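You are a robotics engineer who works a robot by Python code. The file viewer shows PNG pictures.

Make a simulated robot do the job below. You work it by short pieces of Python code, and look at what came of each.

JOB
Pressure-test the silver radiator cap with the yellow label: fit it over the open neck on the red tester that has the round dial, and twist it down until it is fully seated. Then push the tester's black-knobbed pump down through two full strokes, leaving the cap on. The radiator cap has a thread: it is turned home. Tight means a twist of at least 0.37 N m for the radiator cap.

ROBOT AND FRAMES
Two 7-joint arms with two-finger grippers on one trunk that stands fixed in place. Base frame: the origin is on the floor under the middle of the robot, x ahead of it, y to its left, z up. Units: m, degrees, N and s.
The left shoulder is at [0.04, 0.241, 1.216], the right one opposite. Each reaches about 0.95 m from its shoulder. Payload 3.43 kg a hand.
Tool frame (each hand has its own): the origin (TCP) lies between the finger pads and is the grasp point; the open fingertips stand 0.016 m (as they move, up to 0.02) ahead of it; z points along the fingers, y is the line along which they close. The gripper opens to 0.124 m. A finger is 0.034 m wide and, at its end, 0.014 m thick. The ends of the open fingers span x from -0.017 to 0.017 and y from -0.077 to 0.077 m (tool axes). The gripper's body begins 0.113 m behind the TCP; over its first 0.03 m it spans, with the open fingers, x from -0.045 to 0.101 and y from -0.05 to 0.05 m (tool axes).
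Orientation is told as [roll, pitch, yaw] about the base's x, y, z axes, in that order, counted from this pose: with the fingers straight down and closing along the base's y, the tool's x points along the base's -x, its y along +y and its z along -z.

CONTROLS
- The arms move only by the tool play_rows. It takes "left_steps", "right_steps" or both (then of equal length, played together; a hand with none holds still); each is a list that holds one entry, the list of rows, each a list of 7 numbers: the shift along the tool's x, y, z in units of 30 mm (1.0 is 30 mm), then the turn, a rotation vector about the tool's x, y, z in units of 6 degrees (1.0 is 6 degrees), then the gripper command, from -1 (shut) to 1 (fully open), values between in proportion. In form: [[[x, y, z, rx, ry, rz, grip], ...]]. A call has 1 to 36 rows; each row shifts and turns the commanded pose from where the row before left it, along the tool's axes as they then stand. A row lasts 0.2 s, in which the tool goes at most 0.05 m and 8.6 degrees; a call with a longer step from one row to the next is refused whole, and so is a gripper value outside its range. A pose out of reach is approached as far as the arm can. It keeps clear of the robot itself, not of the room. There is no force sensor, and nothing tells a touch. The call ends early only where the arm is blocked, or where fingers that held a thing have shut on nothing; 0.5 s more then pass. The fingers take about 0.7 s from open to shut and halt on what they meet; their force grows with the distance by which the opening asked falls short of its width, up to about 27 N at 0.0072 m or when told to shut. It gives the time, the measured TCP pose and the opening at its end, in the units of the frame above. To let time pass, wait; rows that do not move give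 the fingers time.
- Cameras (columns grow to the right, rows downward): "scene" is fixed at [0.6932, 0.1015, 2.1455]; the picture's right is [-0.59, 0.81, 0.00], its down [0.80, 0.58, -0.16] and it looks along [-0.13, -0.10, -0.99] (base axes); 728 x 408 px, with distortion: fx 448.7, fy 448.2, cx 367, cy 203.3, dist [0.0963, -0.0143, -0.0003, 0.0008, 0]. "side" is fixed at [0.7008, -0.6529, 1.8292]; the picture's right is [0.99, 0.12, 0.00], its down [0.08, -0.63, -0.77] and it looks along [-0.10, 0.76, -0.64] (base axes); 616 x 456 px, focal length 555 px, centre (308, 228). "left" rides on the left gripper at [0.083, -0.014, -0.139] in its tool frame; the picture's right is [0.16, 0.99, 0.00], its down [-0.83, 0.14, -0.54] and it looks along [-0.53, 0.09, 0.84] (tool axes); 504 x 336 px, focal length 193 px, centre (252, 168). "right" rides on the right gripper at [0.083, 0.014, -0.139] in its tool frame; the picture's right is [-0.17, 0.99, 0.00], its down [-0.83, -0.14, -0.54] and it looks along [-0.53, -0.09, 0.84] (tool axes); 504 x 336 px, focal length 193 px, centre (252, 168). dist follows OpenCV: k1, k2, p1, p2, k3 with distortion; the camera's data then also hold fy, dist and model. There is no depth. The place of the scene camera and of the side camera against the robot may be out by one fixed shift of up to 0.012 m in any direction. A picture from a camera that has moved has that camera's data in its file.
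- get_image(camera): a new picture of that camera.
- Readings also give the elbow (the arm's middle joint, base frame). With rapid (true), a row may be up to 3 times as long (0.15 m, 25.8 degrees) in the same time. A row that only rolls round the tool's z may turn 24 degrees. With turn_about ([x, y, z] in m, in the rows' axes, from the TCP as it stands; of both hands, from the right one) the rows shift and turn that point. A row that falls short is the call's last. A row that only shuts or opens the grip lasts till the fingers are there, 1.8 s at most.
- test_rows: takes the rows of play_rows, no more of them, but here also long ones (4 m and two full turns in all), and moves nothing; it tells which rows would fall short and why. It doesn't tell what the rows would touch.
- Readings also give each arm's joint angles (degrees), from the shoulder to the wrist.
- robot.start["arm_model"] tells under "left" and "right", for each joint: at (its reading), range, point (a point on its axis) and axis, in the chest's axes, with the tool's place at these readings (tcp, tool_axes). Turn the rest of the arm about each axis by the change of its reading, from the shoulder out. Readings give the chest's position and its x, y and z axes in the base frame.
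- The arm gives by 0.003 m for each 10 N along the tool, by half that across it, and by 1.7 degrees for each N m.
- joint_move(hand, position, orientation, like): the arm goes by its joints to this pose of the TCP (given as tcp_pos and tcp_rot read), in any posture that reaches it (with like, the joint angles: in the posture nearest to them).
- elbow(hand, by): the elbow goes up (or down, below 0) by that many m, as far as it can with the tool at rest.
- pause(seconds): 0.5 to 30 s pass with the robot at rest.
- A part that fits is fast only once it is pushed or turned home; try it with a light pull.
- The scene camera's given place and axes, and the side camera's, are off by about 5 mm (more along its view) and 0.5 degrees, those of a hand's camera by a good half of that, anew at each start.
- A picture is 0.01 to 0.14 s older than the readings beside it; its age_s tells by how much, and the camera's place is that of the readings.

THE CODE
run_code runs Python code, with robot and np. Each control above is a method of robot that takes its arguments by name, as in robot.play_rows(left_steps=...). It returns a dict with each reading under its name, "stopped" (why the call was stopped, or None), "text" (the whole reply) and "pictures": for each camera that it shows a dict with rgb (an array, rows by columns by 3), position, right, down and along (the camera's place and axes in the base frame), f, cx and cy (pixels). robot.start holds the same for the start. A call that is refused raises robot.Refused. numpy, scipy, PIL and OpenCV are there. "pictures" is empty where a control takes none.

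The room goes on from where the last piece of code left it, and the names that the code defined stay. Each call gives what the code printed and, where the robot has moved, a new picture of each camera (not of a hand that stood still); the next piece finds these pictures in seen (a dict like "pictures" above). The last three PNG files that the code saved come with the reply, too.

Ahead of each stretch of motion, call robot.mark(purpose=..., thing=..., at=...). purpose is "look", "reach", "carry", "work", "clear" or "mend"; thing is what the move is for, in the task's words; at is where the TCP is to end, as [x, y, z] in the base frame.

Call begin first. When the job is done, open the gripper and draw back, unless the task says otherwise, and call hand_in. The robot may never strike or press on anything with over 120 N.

Request:
begin()

```text
The code runs in /workdir/runs/start0.
time_s: 0.0
left_tcp_pos: [0.3031, 0.1544, 1.3981]
left_tcp_rot: [0.0, -0.1, 7.3]
left_width: 0.1241
left_joint angles: [151.7, 35.9, -94.6, 97.3, -93.5, 147.4, -161.0]
left_elbow: [0.1881, 0.4339, 1.4933]
right_tcp_pos: [0.3263, -0.0936, 1.3979]
right_tcp_rot: [0.1, 0.0, 7.3]
right_width: 0.1241
right_joint angles: [147.7, 27.0, -92.3, 90.9, -92.0, 143.0, -170.0]
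right_elbow: [0.2246, -0.3808, 1.504]
chest position: [0.0006, 0.0015, 1.2155]
chest axes: [[1.0, 0.0, 0.0], [0.0, 1.0, 0.0], [0.0, 0.0, 1.0]]
at 0 s; pictures: scene, right, left, side
```

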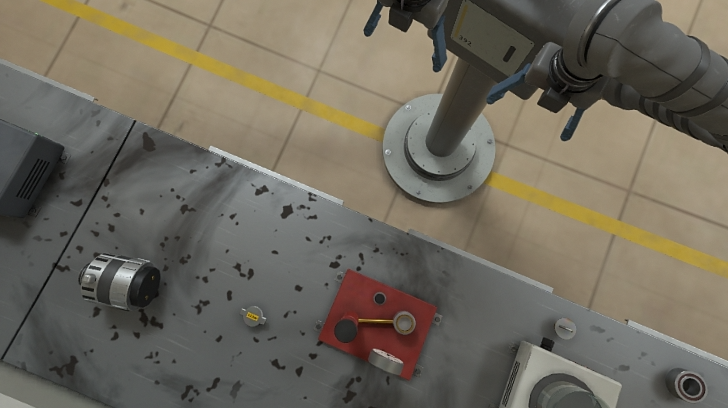

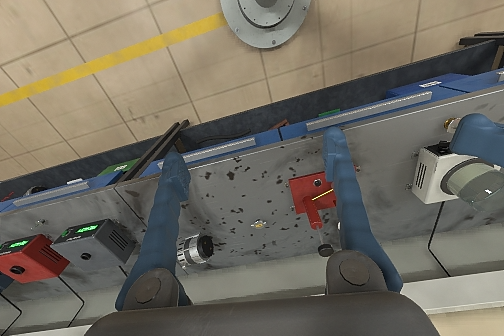

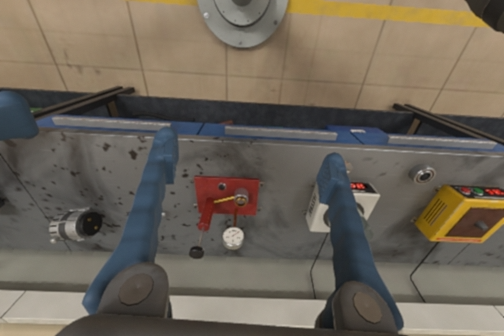

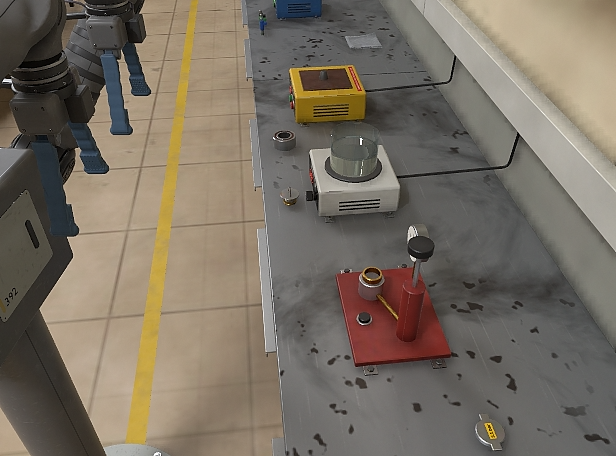

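```python
import cv2, json
from PIL import Image
S=robot.start
print(S.keys())
for k,p in S['pictures'].items():
    print(k,{a:(b if a!='rgb' else b.shape) for a,b in p.items()})
print(S['arm_model'])
def crop(p,box,s,name):
    im=Image.fromarray(p['rgb']).crop(box); im=im.resize((im.width*s,im.height*s),Image.BICUBIC); im.save(name)
P=S['pictures']
crop(P['scene'],(220,250,460,400),5,'a.png')
crop(P['side'],(320,210,530,456),5,'b.png')
crop(P['left'],(170,160,290,280),8,'c.png')
```

```text
dict_keys(['stopped', 'text', 'time_s', 'left_tcp_pos', 'left_tcp_rot', 'left_width', 'left_joint angles', 'left_elbow', 'right_tcp_pos', 'right_tcp_rot', 'right_width', 'right_joint angles', 'right_elbow', 'chest position', 'chest axes', 'pictures', 'arm_model'])
scene {'position': array([0.6932, 0.1015, 2.1455]), 'right': array([-0.5867,  0.8098,  0.    ]), 'down': array([ 0.7991,  0.5789, -0.1624]), 'along': array([-0.1315, -0.0953, -0.9867]), 'f': 448.7, 'cx': 367.0, 'cy': 203.3, 'fy': 448.2, 'dist': array([ 0.0963, -0.0143, -0.0003,  0.0008,  0.    ]), 'model': 'radial', 'age_s': 0.083, 'rgb': (408, 728, 3)}
right {'position': array([ 0.2437, -0.0909,  1.5371]), 'right': array([0.039 , 0.9993, 0.0025]), 'down': array([ 0.841 , -0.0341,  0.5399]), 'along': array([ 0.5396, -0.019 , -0.8417]), 'f': 193.0, 'cx': 252.0, 'cy': 168.0, 'age_s': 0.038, 'rgb': (336, 504, 3)}
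left {'position': array([0.2235, 0.1297, 1.5367]), 'right': array([-0.2916,  0.9566, -0.0016]), 'down': array([0.8055, 0.2464, 0.5389]), 'along': array([ 0.5159,  0.1558, -0.8423]), 'f': 193.0, 'cx': 252.0, 'cy': 168.0, 'age_s': 0.045, 'rgb': (336, 504, 3)}
side {'position': array([ 0.7008, -0.6529,  1.8292]), 'right': array([0.9923, 0.1239, 0.    ]), 'down': array([ 0.079 , -0.6327, -0.7704]), 'along': array([-0.0954,  0.7644, -0.6376]), 'f': 554.6, 'cx': 308.0, 'cy': 228.0, 'age_s': 0.047, 'rgb': (456, 616, 3)}
{'left': {'at': [151.7, 35.94, -94.56, 97.29, -93.46, 147.39, -161.0], 'range': [[-66.0, 170.0], [-23.0, 147.0], [-147.0, 147.0], [2.0, 144.0], [-164.0, 164.0], [-164.0, 164.0], [-172.0, 172.0]], 'point': [[0.04, 0.1683, 0.0], [0.04, 0.2412, 0.0], [0.0822, 0.3057, 0.0783], [0.1914, 0.431, 0.276], [0.2362, 0.3529, 0.3408], [0.3031, 0.1549, 0.4275], [0.3032, 0.1548, 0.3725]], 'axis': [[0.0, -1.0, 0.0], [-0.8805, 0.0, 0.4741], [-0.3839, -0.587, -0.7128], [0.8556, 0.0643, -0.5137], [-0.2958, 0.875, -0.3832], [0.1745, 0.849, 0.4987], [-0.0004, 0.0019, 1.0]], 'slides': [False, False, False, False, False, False, False], 'tcp': [0.3032, 0.1544, 0.1825], 'tool_axes': [[-0.9918, -0.128, -0.0002], [-0.128, 0.9918, -0.0019], [0.0004, -0.0019, -1.0]]}, 'right': {'at': [147.74, 26.98, -92.27, 90.91, -92.01, 142.96, -170.01], 'range': [[-66.0, 170.0], [-23.0, 147.0], [-147.0, 147.0], [2.0, 144.0], [-164.0, 164.0], [-164.0, 164.0], [-172.0, 172.0]], 'point': [[0.04, -0.1684, 0.0], [0.04, -0.2413, 0.0], [0.0923, -0.2911, 0.0828], [0.2229, -0.3796, 0.2873], [0.2664, -0.2978, 0.3483], [0.327, -0.0947, 0.4275], [0.327, -0.0946, 0.3725]], 'axis': [[0.0, -1.0, 0.0], [0.8456, 0.0, -0.5338], [0.4757, -0.4537, 0.7536], [-0.8353, 0.0353, 0.5486], [0.2679, 0.8976, 0.3501], [-0.2561, 0.8282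, -0.4986], [0.0001, 0.002, -1.0]], 'slides': [False, False, False, False, False, False, False], 'tcp': [0.327, -0.0942, 0.1825], 'tool_axes': [[-0.9921, -0.1256, -0.0003], [-0.1256, 0.9921, 0.0019], [0.0001, 0.002, -1.0]]}}
at 0 s; pictures: a.png, b.png, c.png
```

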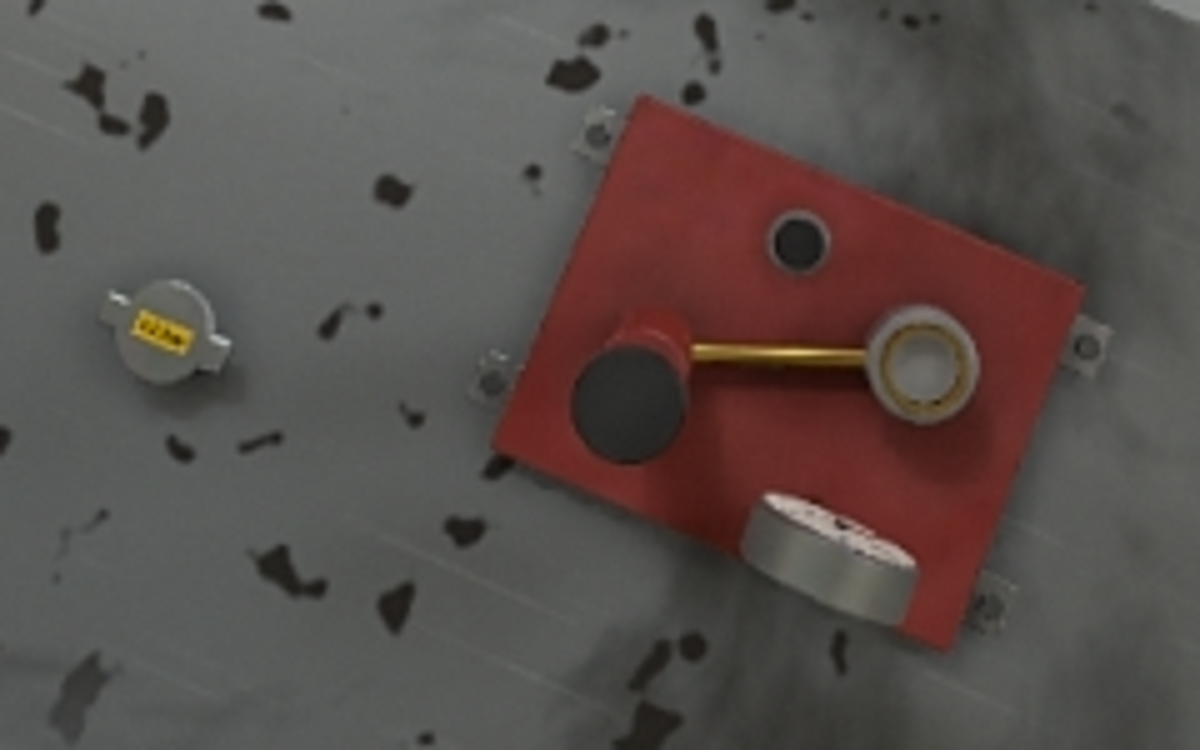

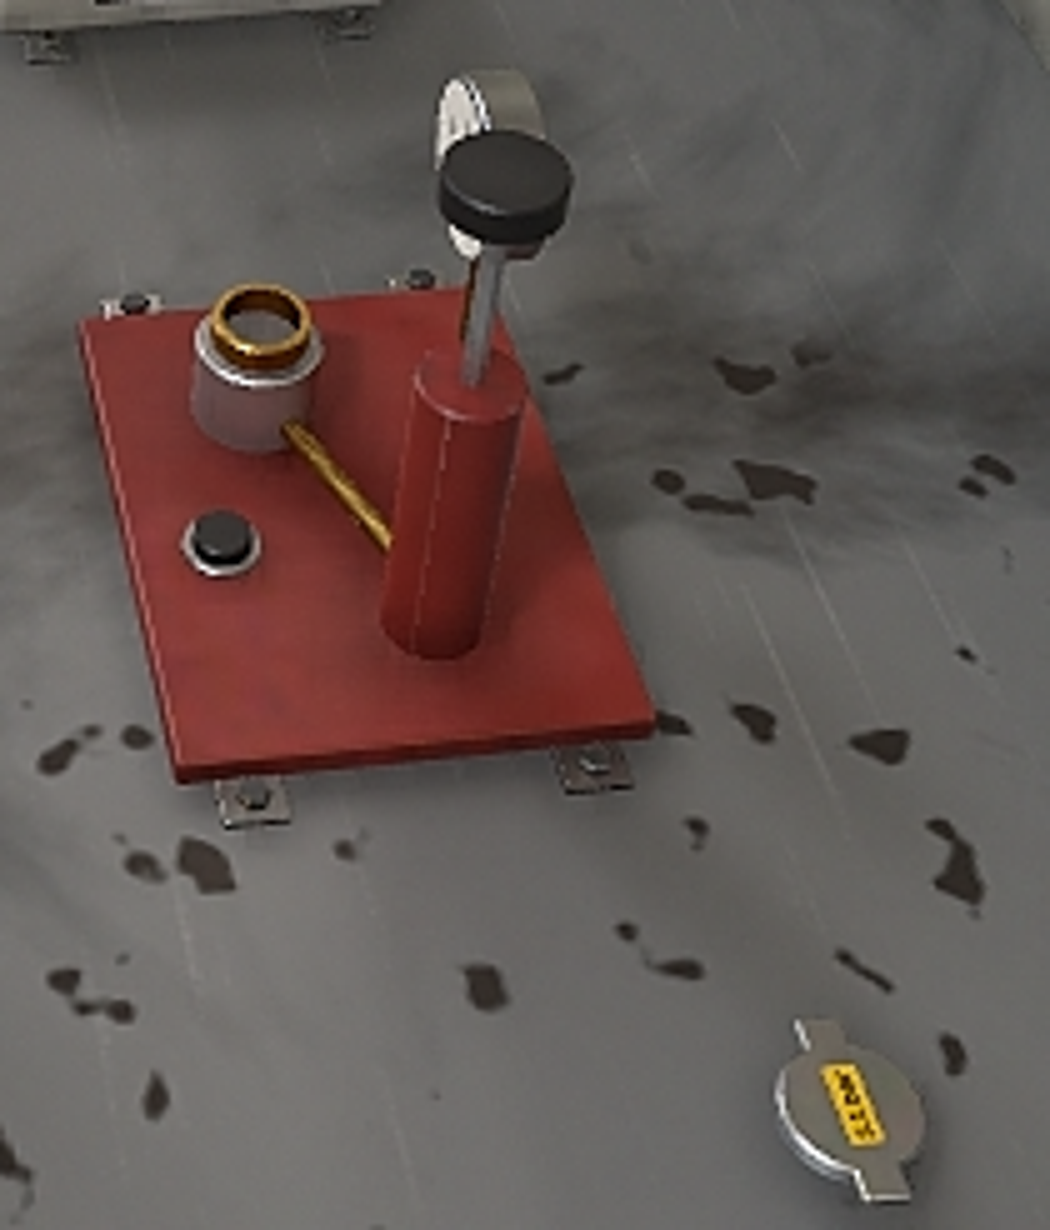

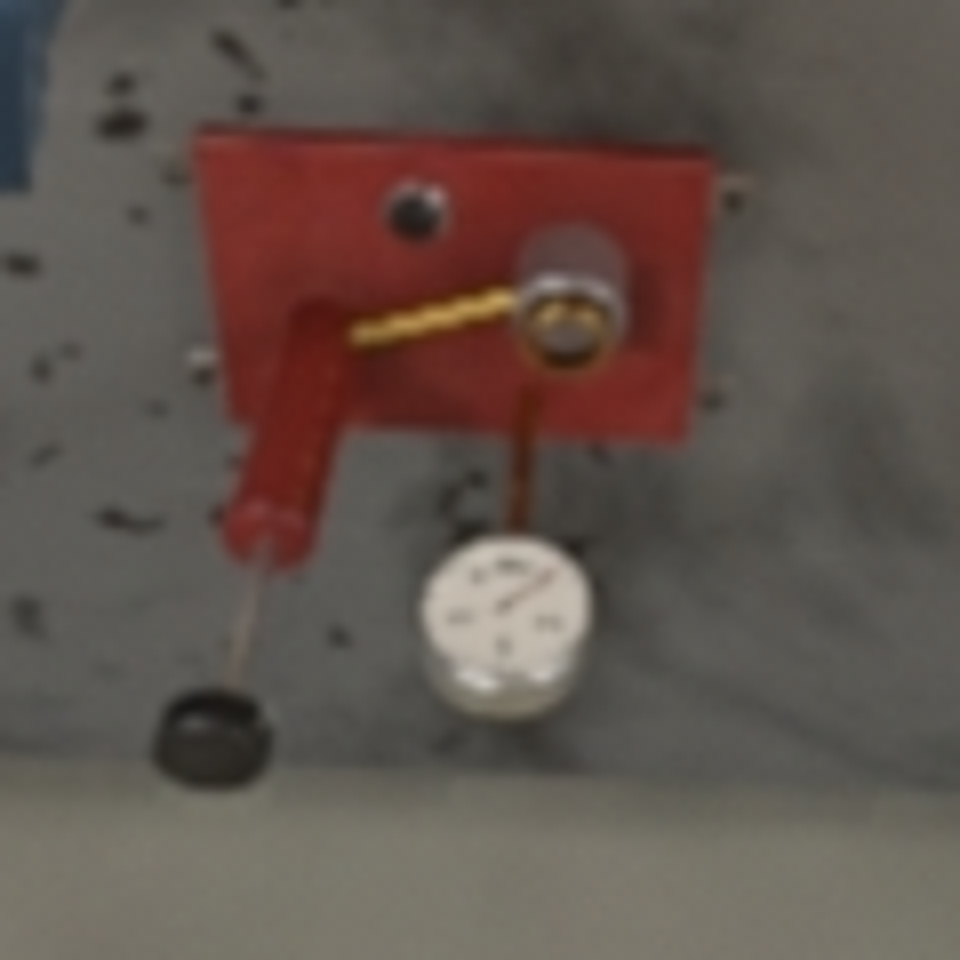

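```python
from scipy.spatial.transform import Rotation as Rot
from scipy.optimize import least_squares
def ray(p,u,v):
    if 'dist' in p:
        K=np.array([[p['f'],0,p['cx']],[0,p['fy'],p['cy']],[0,0,1]])
        x,y=cv2.undistortPoints(np.array([[[u,v]]],float),K,p['dist'])[0,0]
    else:
        x,y=(u-p['cx'])/p['f'],(v-p['cy'])/p['f']
    d=x*p['right']+y*p['down']+p['along']; return p['position'],d/np.linalg.norm(d)
def proj(p,X):
    X=np.atleast_2d(X)-p['position']
    c=np.c_[X@p['right'],X@p['down'],X@p['along']]
    if 'dist' in p:
        K=np.array([[p['f'],0,p['cx']],[0,p['fy'],p['cy']],[0,0,1]])
        return cv2.projectPoints(c,np.zeros(3),np.zeros(3),K,p['dist'])[0][:,0]
    return np.c_[c[:,0]/c[:,2]*p['f']+p['cx'],c[:,1]/c[:,2]*p['f']+p['cy']]
def tri(obs):
    A=np.zeros((3,3));b=np.zeros(3);rs=[]
    for p,u,v in obs:
        o,d=ray(p,u,v);M=np.eye(3)-np.outer(d,d);A+=M;b+=M@o;rs.append((o,M))
    X=np.linalg.solve(A,b)
    return X.round(4),[round(float(np.linalg.norm(M@(X-o))),4) for o,M in rs]
def onz(p,u,v,z):
    o,d=ray(p,u,v);return o+d*(z-o[2])/d[2]
sc=lambda x,y:(P['scene'],220+x/5,250+y/5)
sd=lambda x,y:(P['side'],320+x/5,210+y/5)
lf=lambda x,y:(P['left'],170+x/8,160+y/8)
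pts={'cap':[sc(164,332),sd(852,1104)],
'ear+':[sc(226,355),sd(817,1022)],
'ear-':[sc(106,305),sd(886,1196)],
'neck':[sc(924,367),sd(261,317),lf(567,335)],
'knob':[sc(629,405),sd(507,172),lf(212,748)],
'button':[sc(799,243),sd(222,532),lf(413,215)],
'c1':[sc(642,95),sd(177,768),lf(195,140)],
'c2':[sc(1085,288),sd(80,322),lf(715,162)],
'c3':[sc(492,446),sd(655,715)],
'bolt1':[sc(598,135),sd(254,795)],
'bolt2':[sc(492,381),sd(594,760)],
'bolt3':[sc(1087,346),sd(134,302)],
'spot':[sc(393,190),sd(486,987)],
'spot2':[sc(465,530),sd(756,722)],
'spot3':[sc(47,226),sd(156,1095)],
'dial':[sc(838,528),sd(460,165),lf(505,605)],
'barreltop':[sd(470,382),lf(266,540)],
}
for k,o in pts.items(): print(k,tri(o[:2]),tri(o) if len(o)>2 else '')
crop(P['right'],(230,160,350,280),8,'c.png')
crop(P['side'],(465,405,515,456),16,'b.png')
crop(P['scene'],(233,296,273,336),20,'a.png')
```

```text
cap (array([ 0.9547, -0.0839,  0.9173]), [0.0037, 0.0037]) 
ear+ (array([ 0.9462, -0.0505,  0.915 ]), [0.0043, 0.0043]) 
ear- (array([ 0.962 , -0.1175,  0.9164]), [0.004, 0.004]) 
neck (array([0.7315, 0.2467, 0.9621]), [0.0014, 0.0014]) (array([0.732 , 0.2415, 0.9699]), [0.0048, 0.0021, 0.0034])
knob (array([0.8111, 0.1305, 1.1581]), [0.0013, 0.0013]) (array([0.8108, 0.1263, 1.1644]), [0.0044, 0.0021, 0.0033])
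button (array([0.7206, 0.1622, 0.9125]), [0.002, 0.002]) (array([0.721 , 0.1565, 0.9213]), [0.0058, 0.0021, 0.0043])
c1 (array([0.7079, 0.047 , 0.8972]), [0.0027, 0.0027]) (array([0.7096, 0.0419, 0.9121]), [0.0074, 0.0049, 0.0052])
c2 (array([0.6483, 0.3014, 0.8958]), [0.0011, 0.0011]) (array([0.6506, 0.2936, 0.9088]), [0.0063, 0.0039, 0.0049])
c3 (array([0.9012, 0.0913, 0.9054]), [0.0025, 0.0025]) 
bolt1 (array([0.7396, 0.0401, 0.8939]), [0.0028, 0.0028]) 
bolt2 (array([0.8763, 0.0712, 0.8981]), [0.0027, 0.0027]) 
bolt3 (array([0.6728, 0.3193, 0.8949]), [0.0013, 0.0013]) 
spot (array([ 0.8301, -0.0337,  0.889 ]), [0.0038, 0.0038]) 
spot2 (array([0.946 , 0.1052, 0.8901]), [0.0026, 0.0026]) 
spot3 (array([ 0.8115, -0.1586,  1.0533]), [0.1056, 0.1056]) 
dial (array([0.8084, 0.2428, 1.0638]), [0.0003, 0.0003]) (array([0.8084, 0.2376, 1.0716]), [0.0043, 0.0026, 0.0034])
barreltop (array([0.8118, 0.1216, 1.0601]), [0.002, 0.002])
at 0 s; pictures: c.png, b.png, a.png
```

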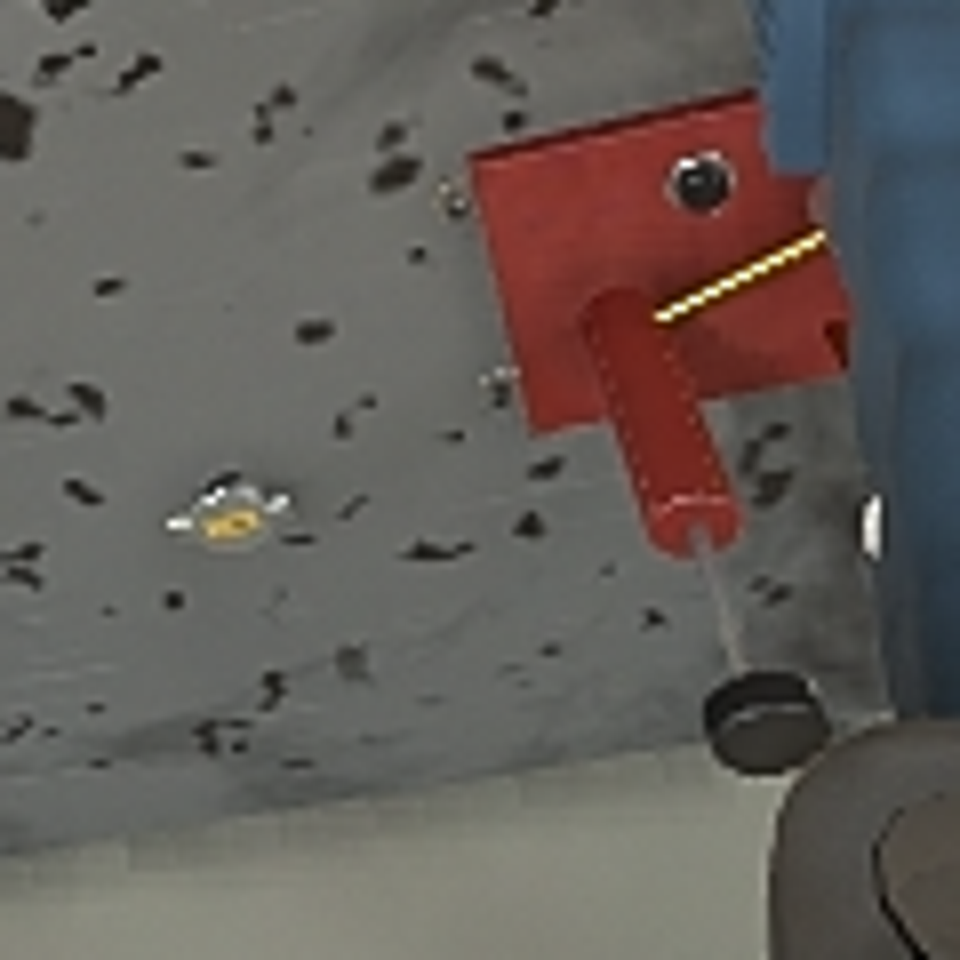

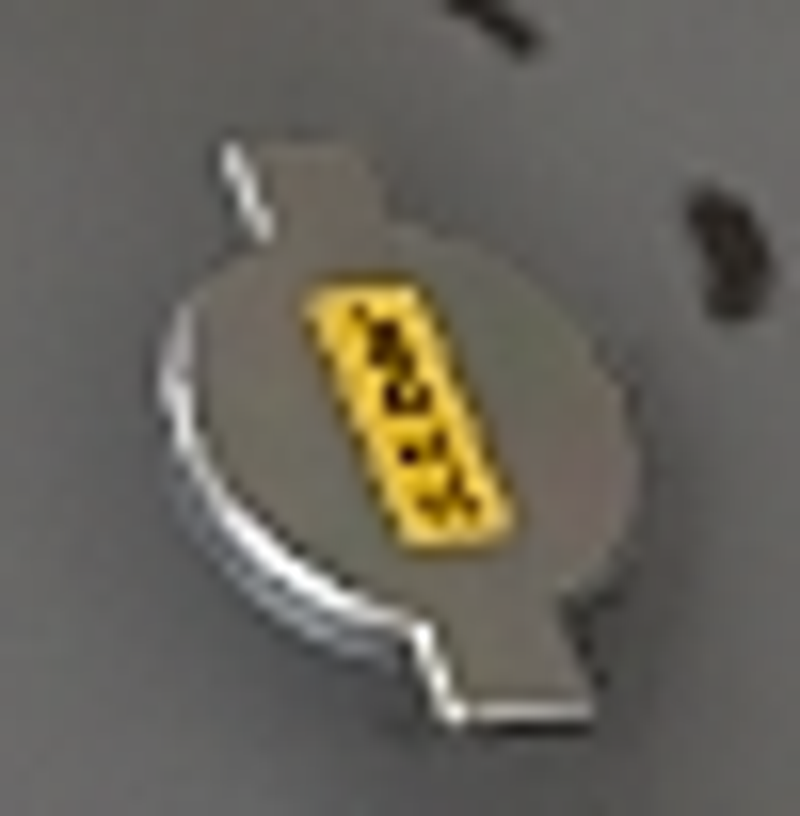

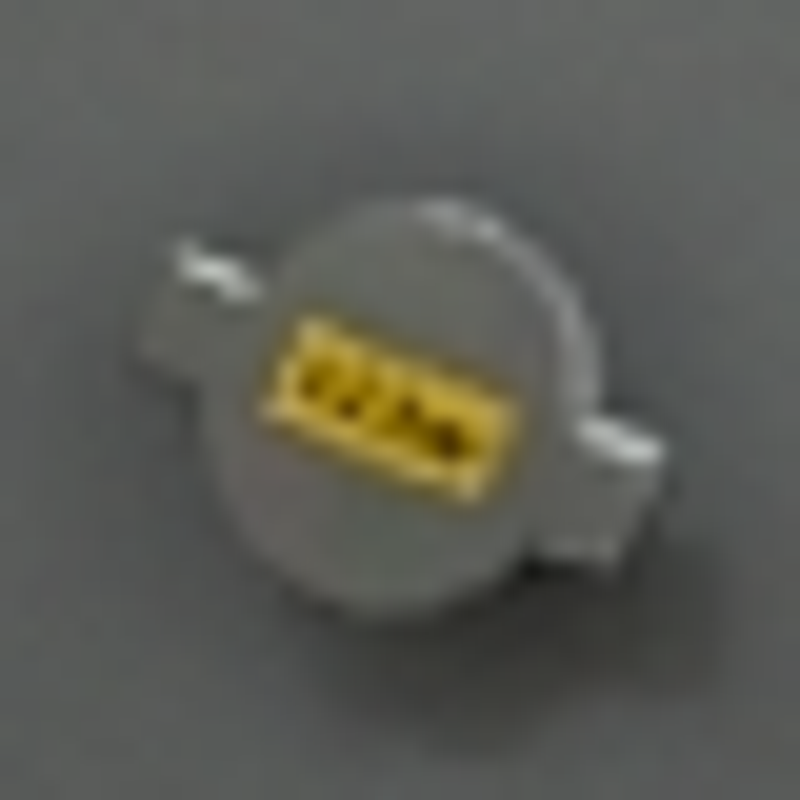

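```python
R0=np.diag([-1.,1,-1])
def Rm(rpy): return Rot.from_euler('xyz',rpy,degrees=True).as_matrix()@R0
def rpy(R): return Rot.from_matrix(R@R0.T).as_euler('xyz',degrees=True)
print(Rm(S['right_tcp_rot']).T)
def row(p0,Ra,p1,Rb,g):
    return list(Ra.T@(np.array(p1)-p0)/0.03)+list(np.degrees(Rot.from_matrix(Ra.T@Rb).as_rotvec())/6)+[g]
def test(hand,p,R,st=None):
    st=st or S
    r=row(np.array(st[hand+'_tcp_pos']),Rm(st[hand+'_tcp_rot']),p,R,1)
    try:
        t=robot.test_rows(**{hand+'_steps':[[r]]}); return t['text']
    except robot.Refused as e: return 'REF '+str(e)
for pitch in (0,-30,-50,-70):
    print(pitch,test('right',[0.955,-0.087,0.925],Rm([0,pitch,10])))
print(test('left',[0.732,0.243,0.98],Rm([0,0,0])))
print(test('right',[0.732,0.243,0.98],Rm([0,0,0])))
crop(P['scene'],(540,305,590,355),16,'a.png')
crop(P['side'],(265,175,315,225),16,'b.png')
```

```text
[[-9.91894443e-01 -1.27064609e-01 -1.35525272e-20]
 [-1.27064415e-01  9.91892932e-01  1.74532837e-03]
 [-2.21769466e-04  1.73118151e-03 -9.99998477e-01]]
0 right hand would fall short: row 1 (row 1: joint 7 at its end (1 is at the shoulder); short by 0.553 m and 3.0 degrees; no clear posture reaches the last pose from here)
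-30 right hand would fall short: row 1 (row 1: joint 7 at its end (1 is at the shoulder); short by 0.239 m and 10.0 degrees; no clear posture reaches the last pose from here)
-50 right hand would fall short: row 1 (row 1: joint 7 at its end (1 is at the shoulder); short by 0.074 m and 4.0 degrees; no clear posture reaches the last pose from here)
-70 right hand would fall short: row 1 (row 1: the arm is stretched; short by 0.028 m and 3.0 degrees; no clear posture reaches the last pose from here)
left hand would fall short: row 1 (row 1: joint 7 at its end (1 is at the shoulder); short by 0.144 m and 2.0 degrees; another posture of the arm reaches the last pose)
right hand would fall short: row 1 (row 1: joint 7 at its end (1 is at the shoulder); short by 0.214 m and 2.0 degrees; no clear posture reaches the last pose from here)
at 0 s; pictures: scene, side, a.png, b.png
```

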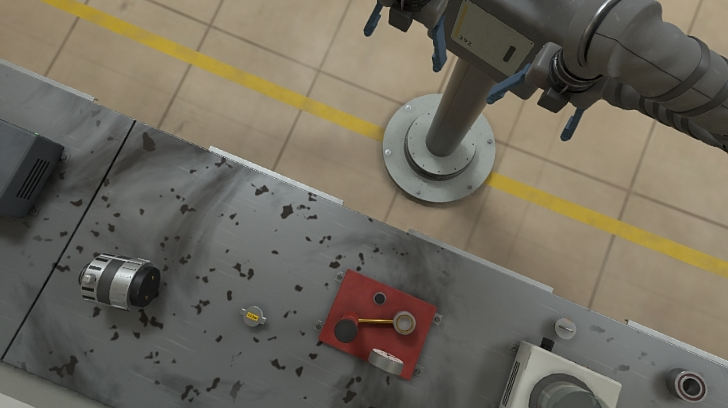

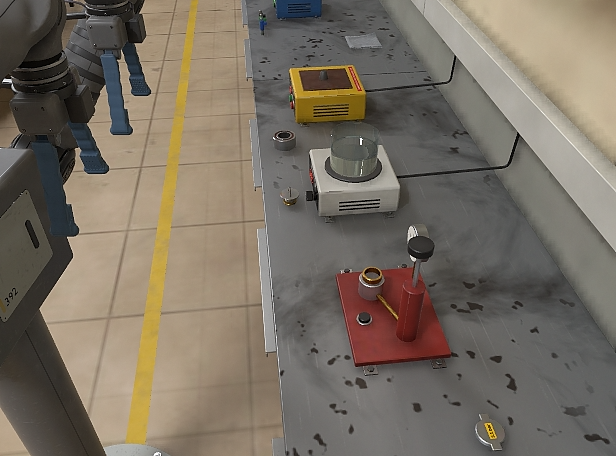

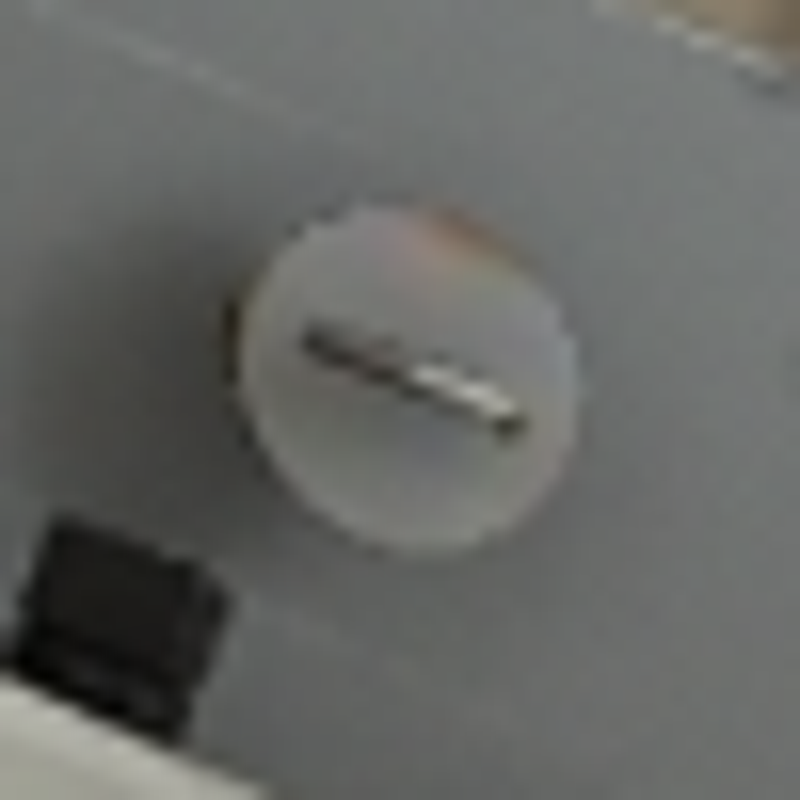

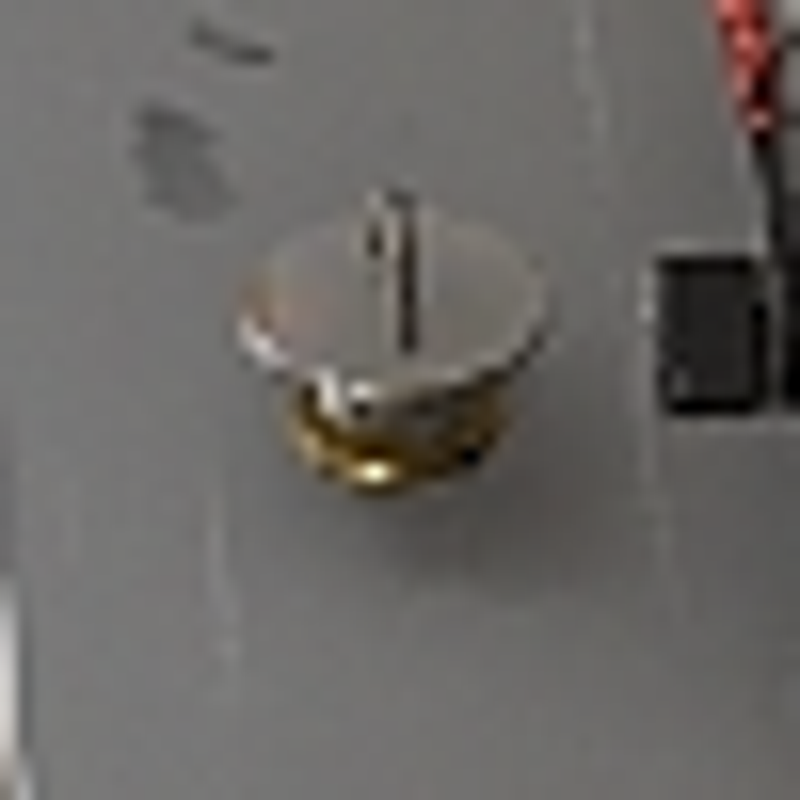

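```python
AM=S['arm_model']; CH=np.array([0,0,1.2155])
def fk(hand,q,allp=False):
    m=AM[hand];R=np.eye(3);t=np.zeros(3);ps=[]
    for i in range(7):
        a=np.array(m['axis'][i]);a=a/np.linalg.norm(a);p=np.array(m['point'][i])
        ps.append(R@p+t+CH)
        Ri=Rot.from_rotvec(a*np.radians(q[i]-m['at'][i])).as_matrix()
        t=t+R@(p-Ri@p);R=R@Ri
    pos=R@np.array(m['tcp'])+t+CH;Rt=R@np.array(m['tool_axes']).T
    return (pos,Rt,np.array(ps)) if allp else (pos,Rt)
np.set_printoptions(precision=4,suppress=True,linewidth=150)
for h in ('left','right'):
    print(h,*fk(h,np.zeros(7),True),sep='\n')
for e in (2,6,10,14,20,30):
    p,R=fk('right',[0,0,0,e,0,0,0]); pp=fk('right',[0,0,0,e,0,0,0],True)[2]; print(e,np.linalg.norm(pp[5]-pp[1]))
def rect(p,z,x0=0.45,x1=1.25,y0=-0.5,y1=0.6,res=0.001):
    xs=np.arange(x0,x1,res);ys=np.arange(y0,y1,res)
    G=np.stack(np.meshgrid(xs,ys,indexing='ij'),-1).reshape(-1,2)
    uv=proj(p,np.c_[G,np.full(len(G),z)]).reshape(len(xs),len(ys),2).astype(np.float32)-0.5
    return cv2.remap(p['rgb'],uv[...,0],uv[...,1],cv2.INTER_CUBIC)
RI={k:rect(P[k],0.895) for k in P}
Image.fromarray(np.vstack([np.hstack([RI['scene'],RI['side']]),np.hstack([RI['right'],RI['left']])])).save('a.png')
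```

```text
left
[0.0397 0.2414 0.2715]
[[-1.      0.      0.0001]
 [ 0.      1.      0.0002]
 [-0.0001  0.0003 -1.    ]]
[[0.04   0.1683 1.2155]
 [0.04   0.2412 1.2155]
 [0.04   0.2412 1.1056]
 [0.0712 0.2413 0.8492]
 [0.0399 0.2413 0.7428]
 [0.0398 0.2414 0.5165]
 [0.0397 0.2413 0.4615]]
right
[ 0.04   -0.2412  0.2715]
[[-1.     -0.     -0.    ]
 [-0.      1.      0.0001]
 [ 0.0001 -0.     -1.    ]]
[[ 0.04   -0.1684  1.2155]
 [ 0.04   -0.2413  1.2155]
 [ 0.04   -0.2412  1.1056]
 [ 0.0712 -0.2412  0.8492]
 [ 0.04   -0.2412  0.7428]
 [ 0.04   -0.2412  0.5166]
 [ 0.04   -0.2412  0.4616]]
2 0.6999334113616189
6 0.7012622581077192
10 0.7017386686326237
14 0.701362058543998
20 0.6991990263320766
30 0.6913503277302849
at 0 s; pictures: none, as the robot has not moved
```

View /workdir/runs/start0/a.png

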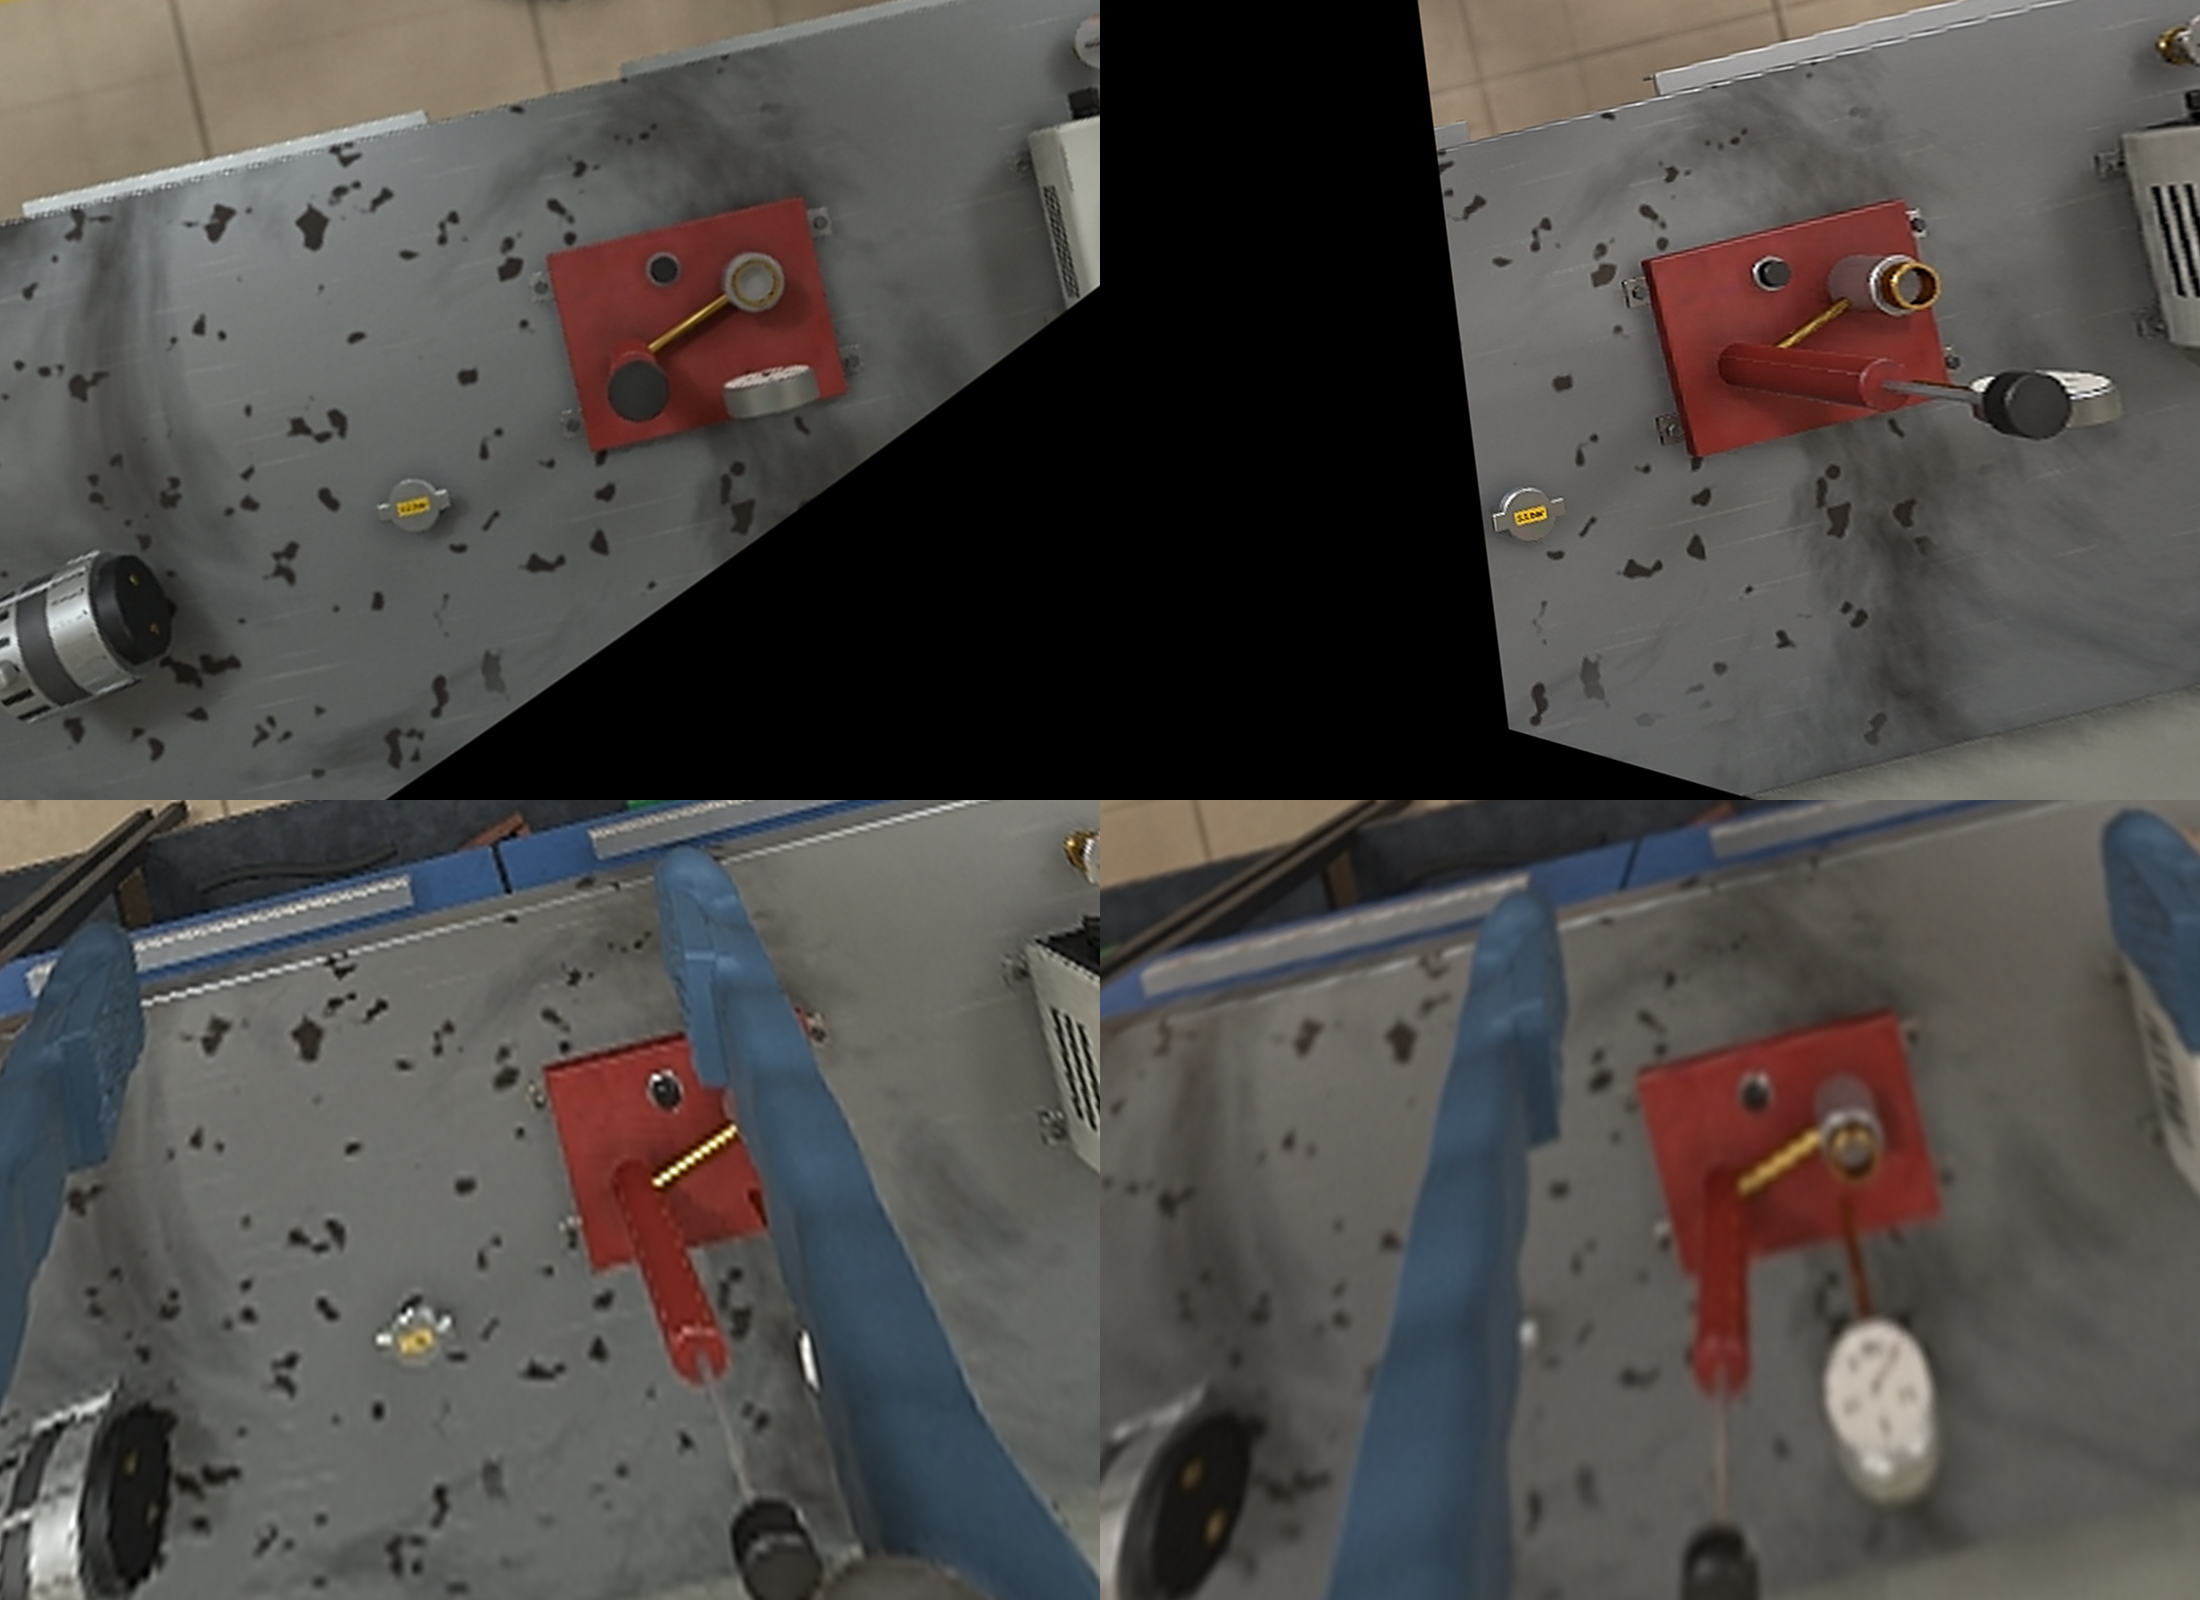

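```python
spots=[(313,228),(219,222),(344,155),(380,198),(447,228),(408,254),(511,266),(559,208),(579,168),(467,377),(357,337),(320,425),(328,498),(490,442),(491,520),(542,563),(599,542),(604,492),(547,463),(377,601),(285,563),(245,497),(200,325),(88,385),(440,695),(402,745),(265,732),(524,324),(517,109),(738,495),(100,490),(168,495),(802,425),(645,133),(492,672),(197,714),(458,549)]
def gray(im):
    g=cv2.cvtColor(im,cv2.COLOR_RGB2GRAY).astype(np.float32)
    return cv2.GaussianBlur(g,(0,0),2.0)
def match(ref,im,c,h=22,s=22):
    u,v=c
    if min(u,v)-h-s<0 or v+h+s>=im.shape[0]: return None
    T=ref[v-h:v+h+1,u-h:u+h+1];W=im[v-h-s:v+h+s+1,u-h-s:u+h+s+1]
    r=cv2.matchTemplate(W,T,cv2.TM_CCOEFF_NORMED);_,m,_,(a,b)=cv2.minMaxLoc(r)
    if m<0.85 or a in(0,2*s) or b in (0,2*s): return None
    da=0.5*(r[b,a-1]-r[b,a+1])/(r[b,a-1]-2*r[b,a]+r[b,a+1]);db=0.5*(r[b-1,a]-r[b+1,a])/(r[b-1,a]-2*r[b,a]+r[b+1,a])
    return u+a-s+da,v+b-s+db
REF=gray(RI['scene'])
views=[] # (camname, pic)
obs=[]   # (view idx, point name, u, v)
def addview(cam,p,z=0.895):
    views.append((cam,p));vi=len(views)-1;g=gray(rect(p,z));n=0
    for i,c in enumerate(spots):
        m=match(REF,g,c)
        if m:
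            uv=proj(p,[0.45+m[1]*.001,-0.5+m[0]*.001,z])[0];obs.append((vi,'s%d'%i,*uv));n+=1
    print(cam,vi,n);return vi
for k in ('scene','side','right','left'): addview(k,P[k])
rt=lambda x,y:(P['right'],230+x/8,160+y/8)
extra={'cap':[(0,233+390/20,296+405/20),(1,465+412/16,405+415/16),(2,*rt(232,524)[1:])],
'neck':[(0,*sc(924,367)[1:]),(1,*sd(261,317)[1:]),(3,*lf(566,338)[1:])],
'knob':[(0,*sc(629,405)[1:]),(1,*sd(507,172)[1:]),(3,*lf(212,750)[1:]),(2,*rt(772,741)[1:])],
'c1':[(0,*sc(642,95)[1:]),(1,*sd(177,768)[1:]),(3,*lf(195,140)[1:]),(2,*rt(470,165)[1:])],
'c2':[(0,*sc(1085,288)[1:]),(1,*sd(80,322)[1:]),(3,*lf(715,162)[1:])]}
for k,l in extra.items():
    for o in l: obs.append((o[0],k,o[1],o[2]))
cams=['scene','side','right','left']
def corr(cam,p,c,sh):
    q=dict(p);A=np.array([p['right'],p['down'],p['along']]).T
    q['position']=p['position']+A@c[:3]+(sh if cam in('scene','side') else 0)
    B=A@Rot.from_rotvec(c[3:]).as_matrix();q['right'],q['down'],q['along']=B.T;return q
def BA(zprior=None):
    global CC,SH,ZT,PT
    names=sorted({o[1] for o in obs});names=[n for n in names if sum(o[1]==n for o in obs)>1]
    X0=np.array([tri([(views[o[0]][1],o[2],o[3]) for o in obs if o[1]==n])[0] for n in names])
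    iss=np.array([n[0]=='s' and n[1].isdigit() for n in names])
    per=[[(names.index(o[1]),o[2],o[3]) for o in obs if o[0]==vi and o[1] in names] for vi in range(len(views))]
    def f(x):
        C=x[:24].reshape(4,6);sh=x[24:27];z=x[27];X=x[28:].reshape(-1,3);r=[]
        for vi,(cam,p) in enumerate(views):
            if not per[vi]: continue
            a=np.array(per[vi]);q=corr(cam,p,C[cams.index(cam)],sh)
            r.append(((proj(q,X[a[:,0].astype(int)])-a[:,1:])/0.3).ravel())
        sg=np.array([[.003,.003,.006]+[np.radians(.3)]*3]*2+[[.0018,.0018,.0035]+[np.radians(.18)]*3]*2)
        r+= [(C/sg).ravel(),sh/0.005,(X[iss,2]-z)/0.0001]
        if zprior: r.append([(z-zprior[0])/zprior[1]])
        return np.concatenate(r)
    s=least_squares(f,np.r_[np.zeros(27),0.9,X0.ravel()],loss='soft_l1',f_scale=2,x_scale=0.01)
    cov=np.linalg.inv(s.jac.T@s.jac);sg=np.sqrt(np.diag(cov))
    CC=s.x[:24].reshape(4,6);SH=s.x[24:27];ZT=s.x[27];PT=dict(zip(names,s.x[28:].reshape(-1,3)))
    print('rms',np.sqrt(np.mean(s.fun**2)),'\n',np.c_[CC[:,:3],np.degrees(CC[:,3:])],SH,'ZT',ZT,sg[27])
    for i,n in enumerate(names):
        if not iss[i]: print(n,PT[n],sg[28+3*i:31+3*i])
def cp(cam,p): return corr(cam,p,CC[cams.index(cam)],SH)
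BA()
print(np.linalg.norm(PT['cap']-[0.04,-0.2413,1.2155]))
```

```text
scene 0 37
side 1 19
right 2 33
left 3 21
rms 0.2915619155959292 
 [[-0.0011 -0.0002  0.001  -0.0301 -0.3461 -0.5033]
 [ 0.0007 -0.0001  0.0011  0.2246  0.      0.1946]
 [ 0.     -0.0004 -0.0027 -0.108  -0.1528  0.0565]
 [ 0.      0.0002  0.0015  0.017   0.0809  0.019 ]] [ 0.0029 -0.0018 -0.0007] ZT 0.8990298136883694 0.004893323537742858
c1 [0.7128 0.0402 0.9112] [0.0036 0.002  0.0049]
c2 [0.6529 0.2911 0.9108] [0.0034 0.0028 0.0052]
cap [ 0.9584 -0.0874  0.9257] [0.0049 0.0023 0.0048]
knob [0.8147 0.1252 1.1649] [0.004  0.002  0.0034]
neck [0.735  0.2391 0.9727] [0.0038 0.0025 0.0047]
0.9752628423041194
at 0 s; pictures: none, as the robot has not moved
```

```python
def avg(cam,n=4):
    ps=[robot.get_image(camera=cam)['pictures'][cam] for _ in range(n)]
    p=dict(ps[0]);p['rgb']=np.mean([q['rgb'] for q in ps],0).round().astype(np.uint8);return p
pr=avg('right',3)
crop(P['side'],(20,40,170,250),5,'a.png')
crop(pr,(244,210,274,240),24,'b.png')
crop(pr,(130,110,400,290),4,'c.png')
```

```text
at 0 s; pictures: a.png, b.png, c.png
```

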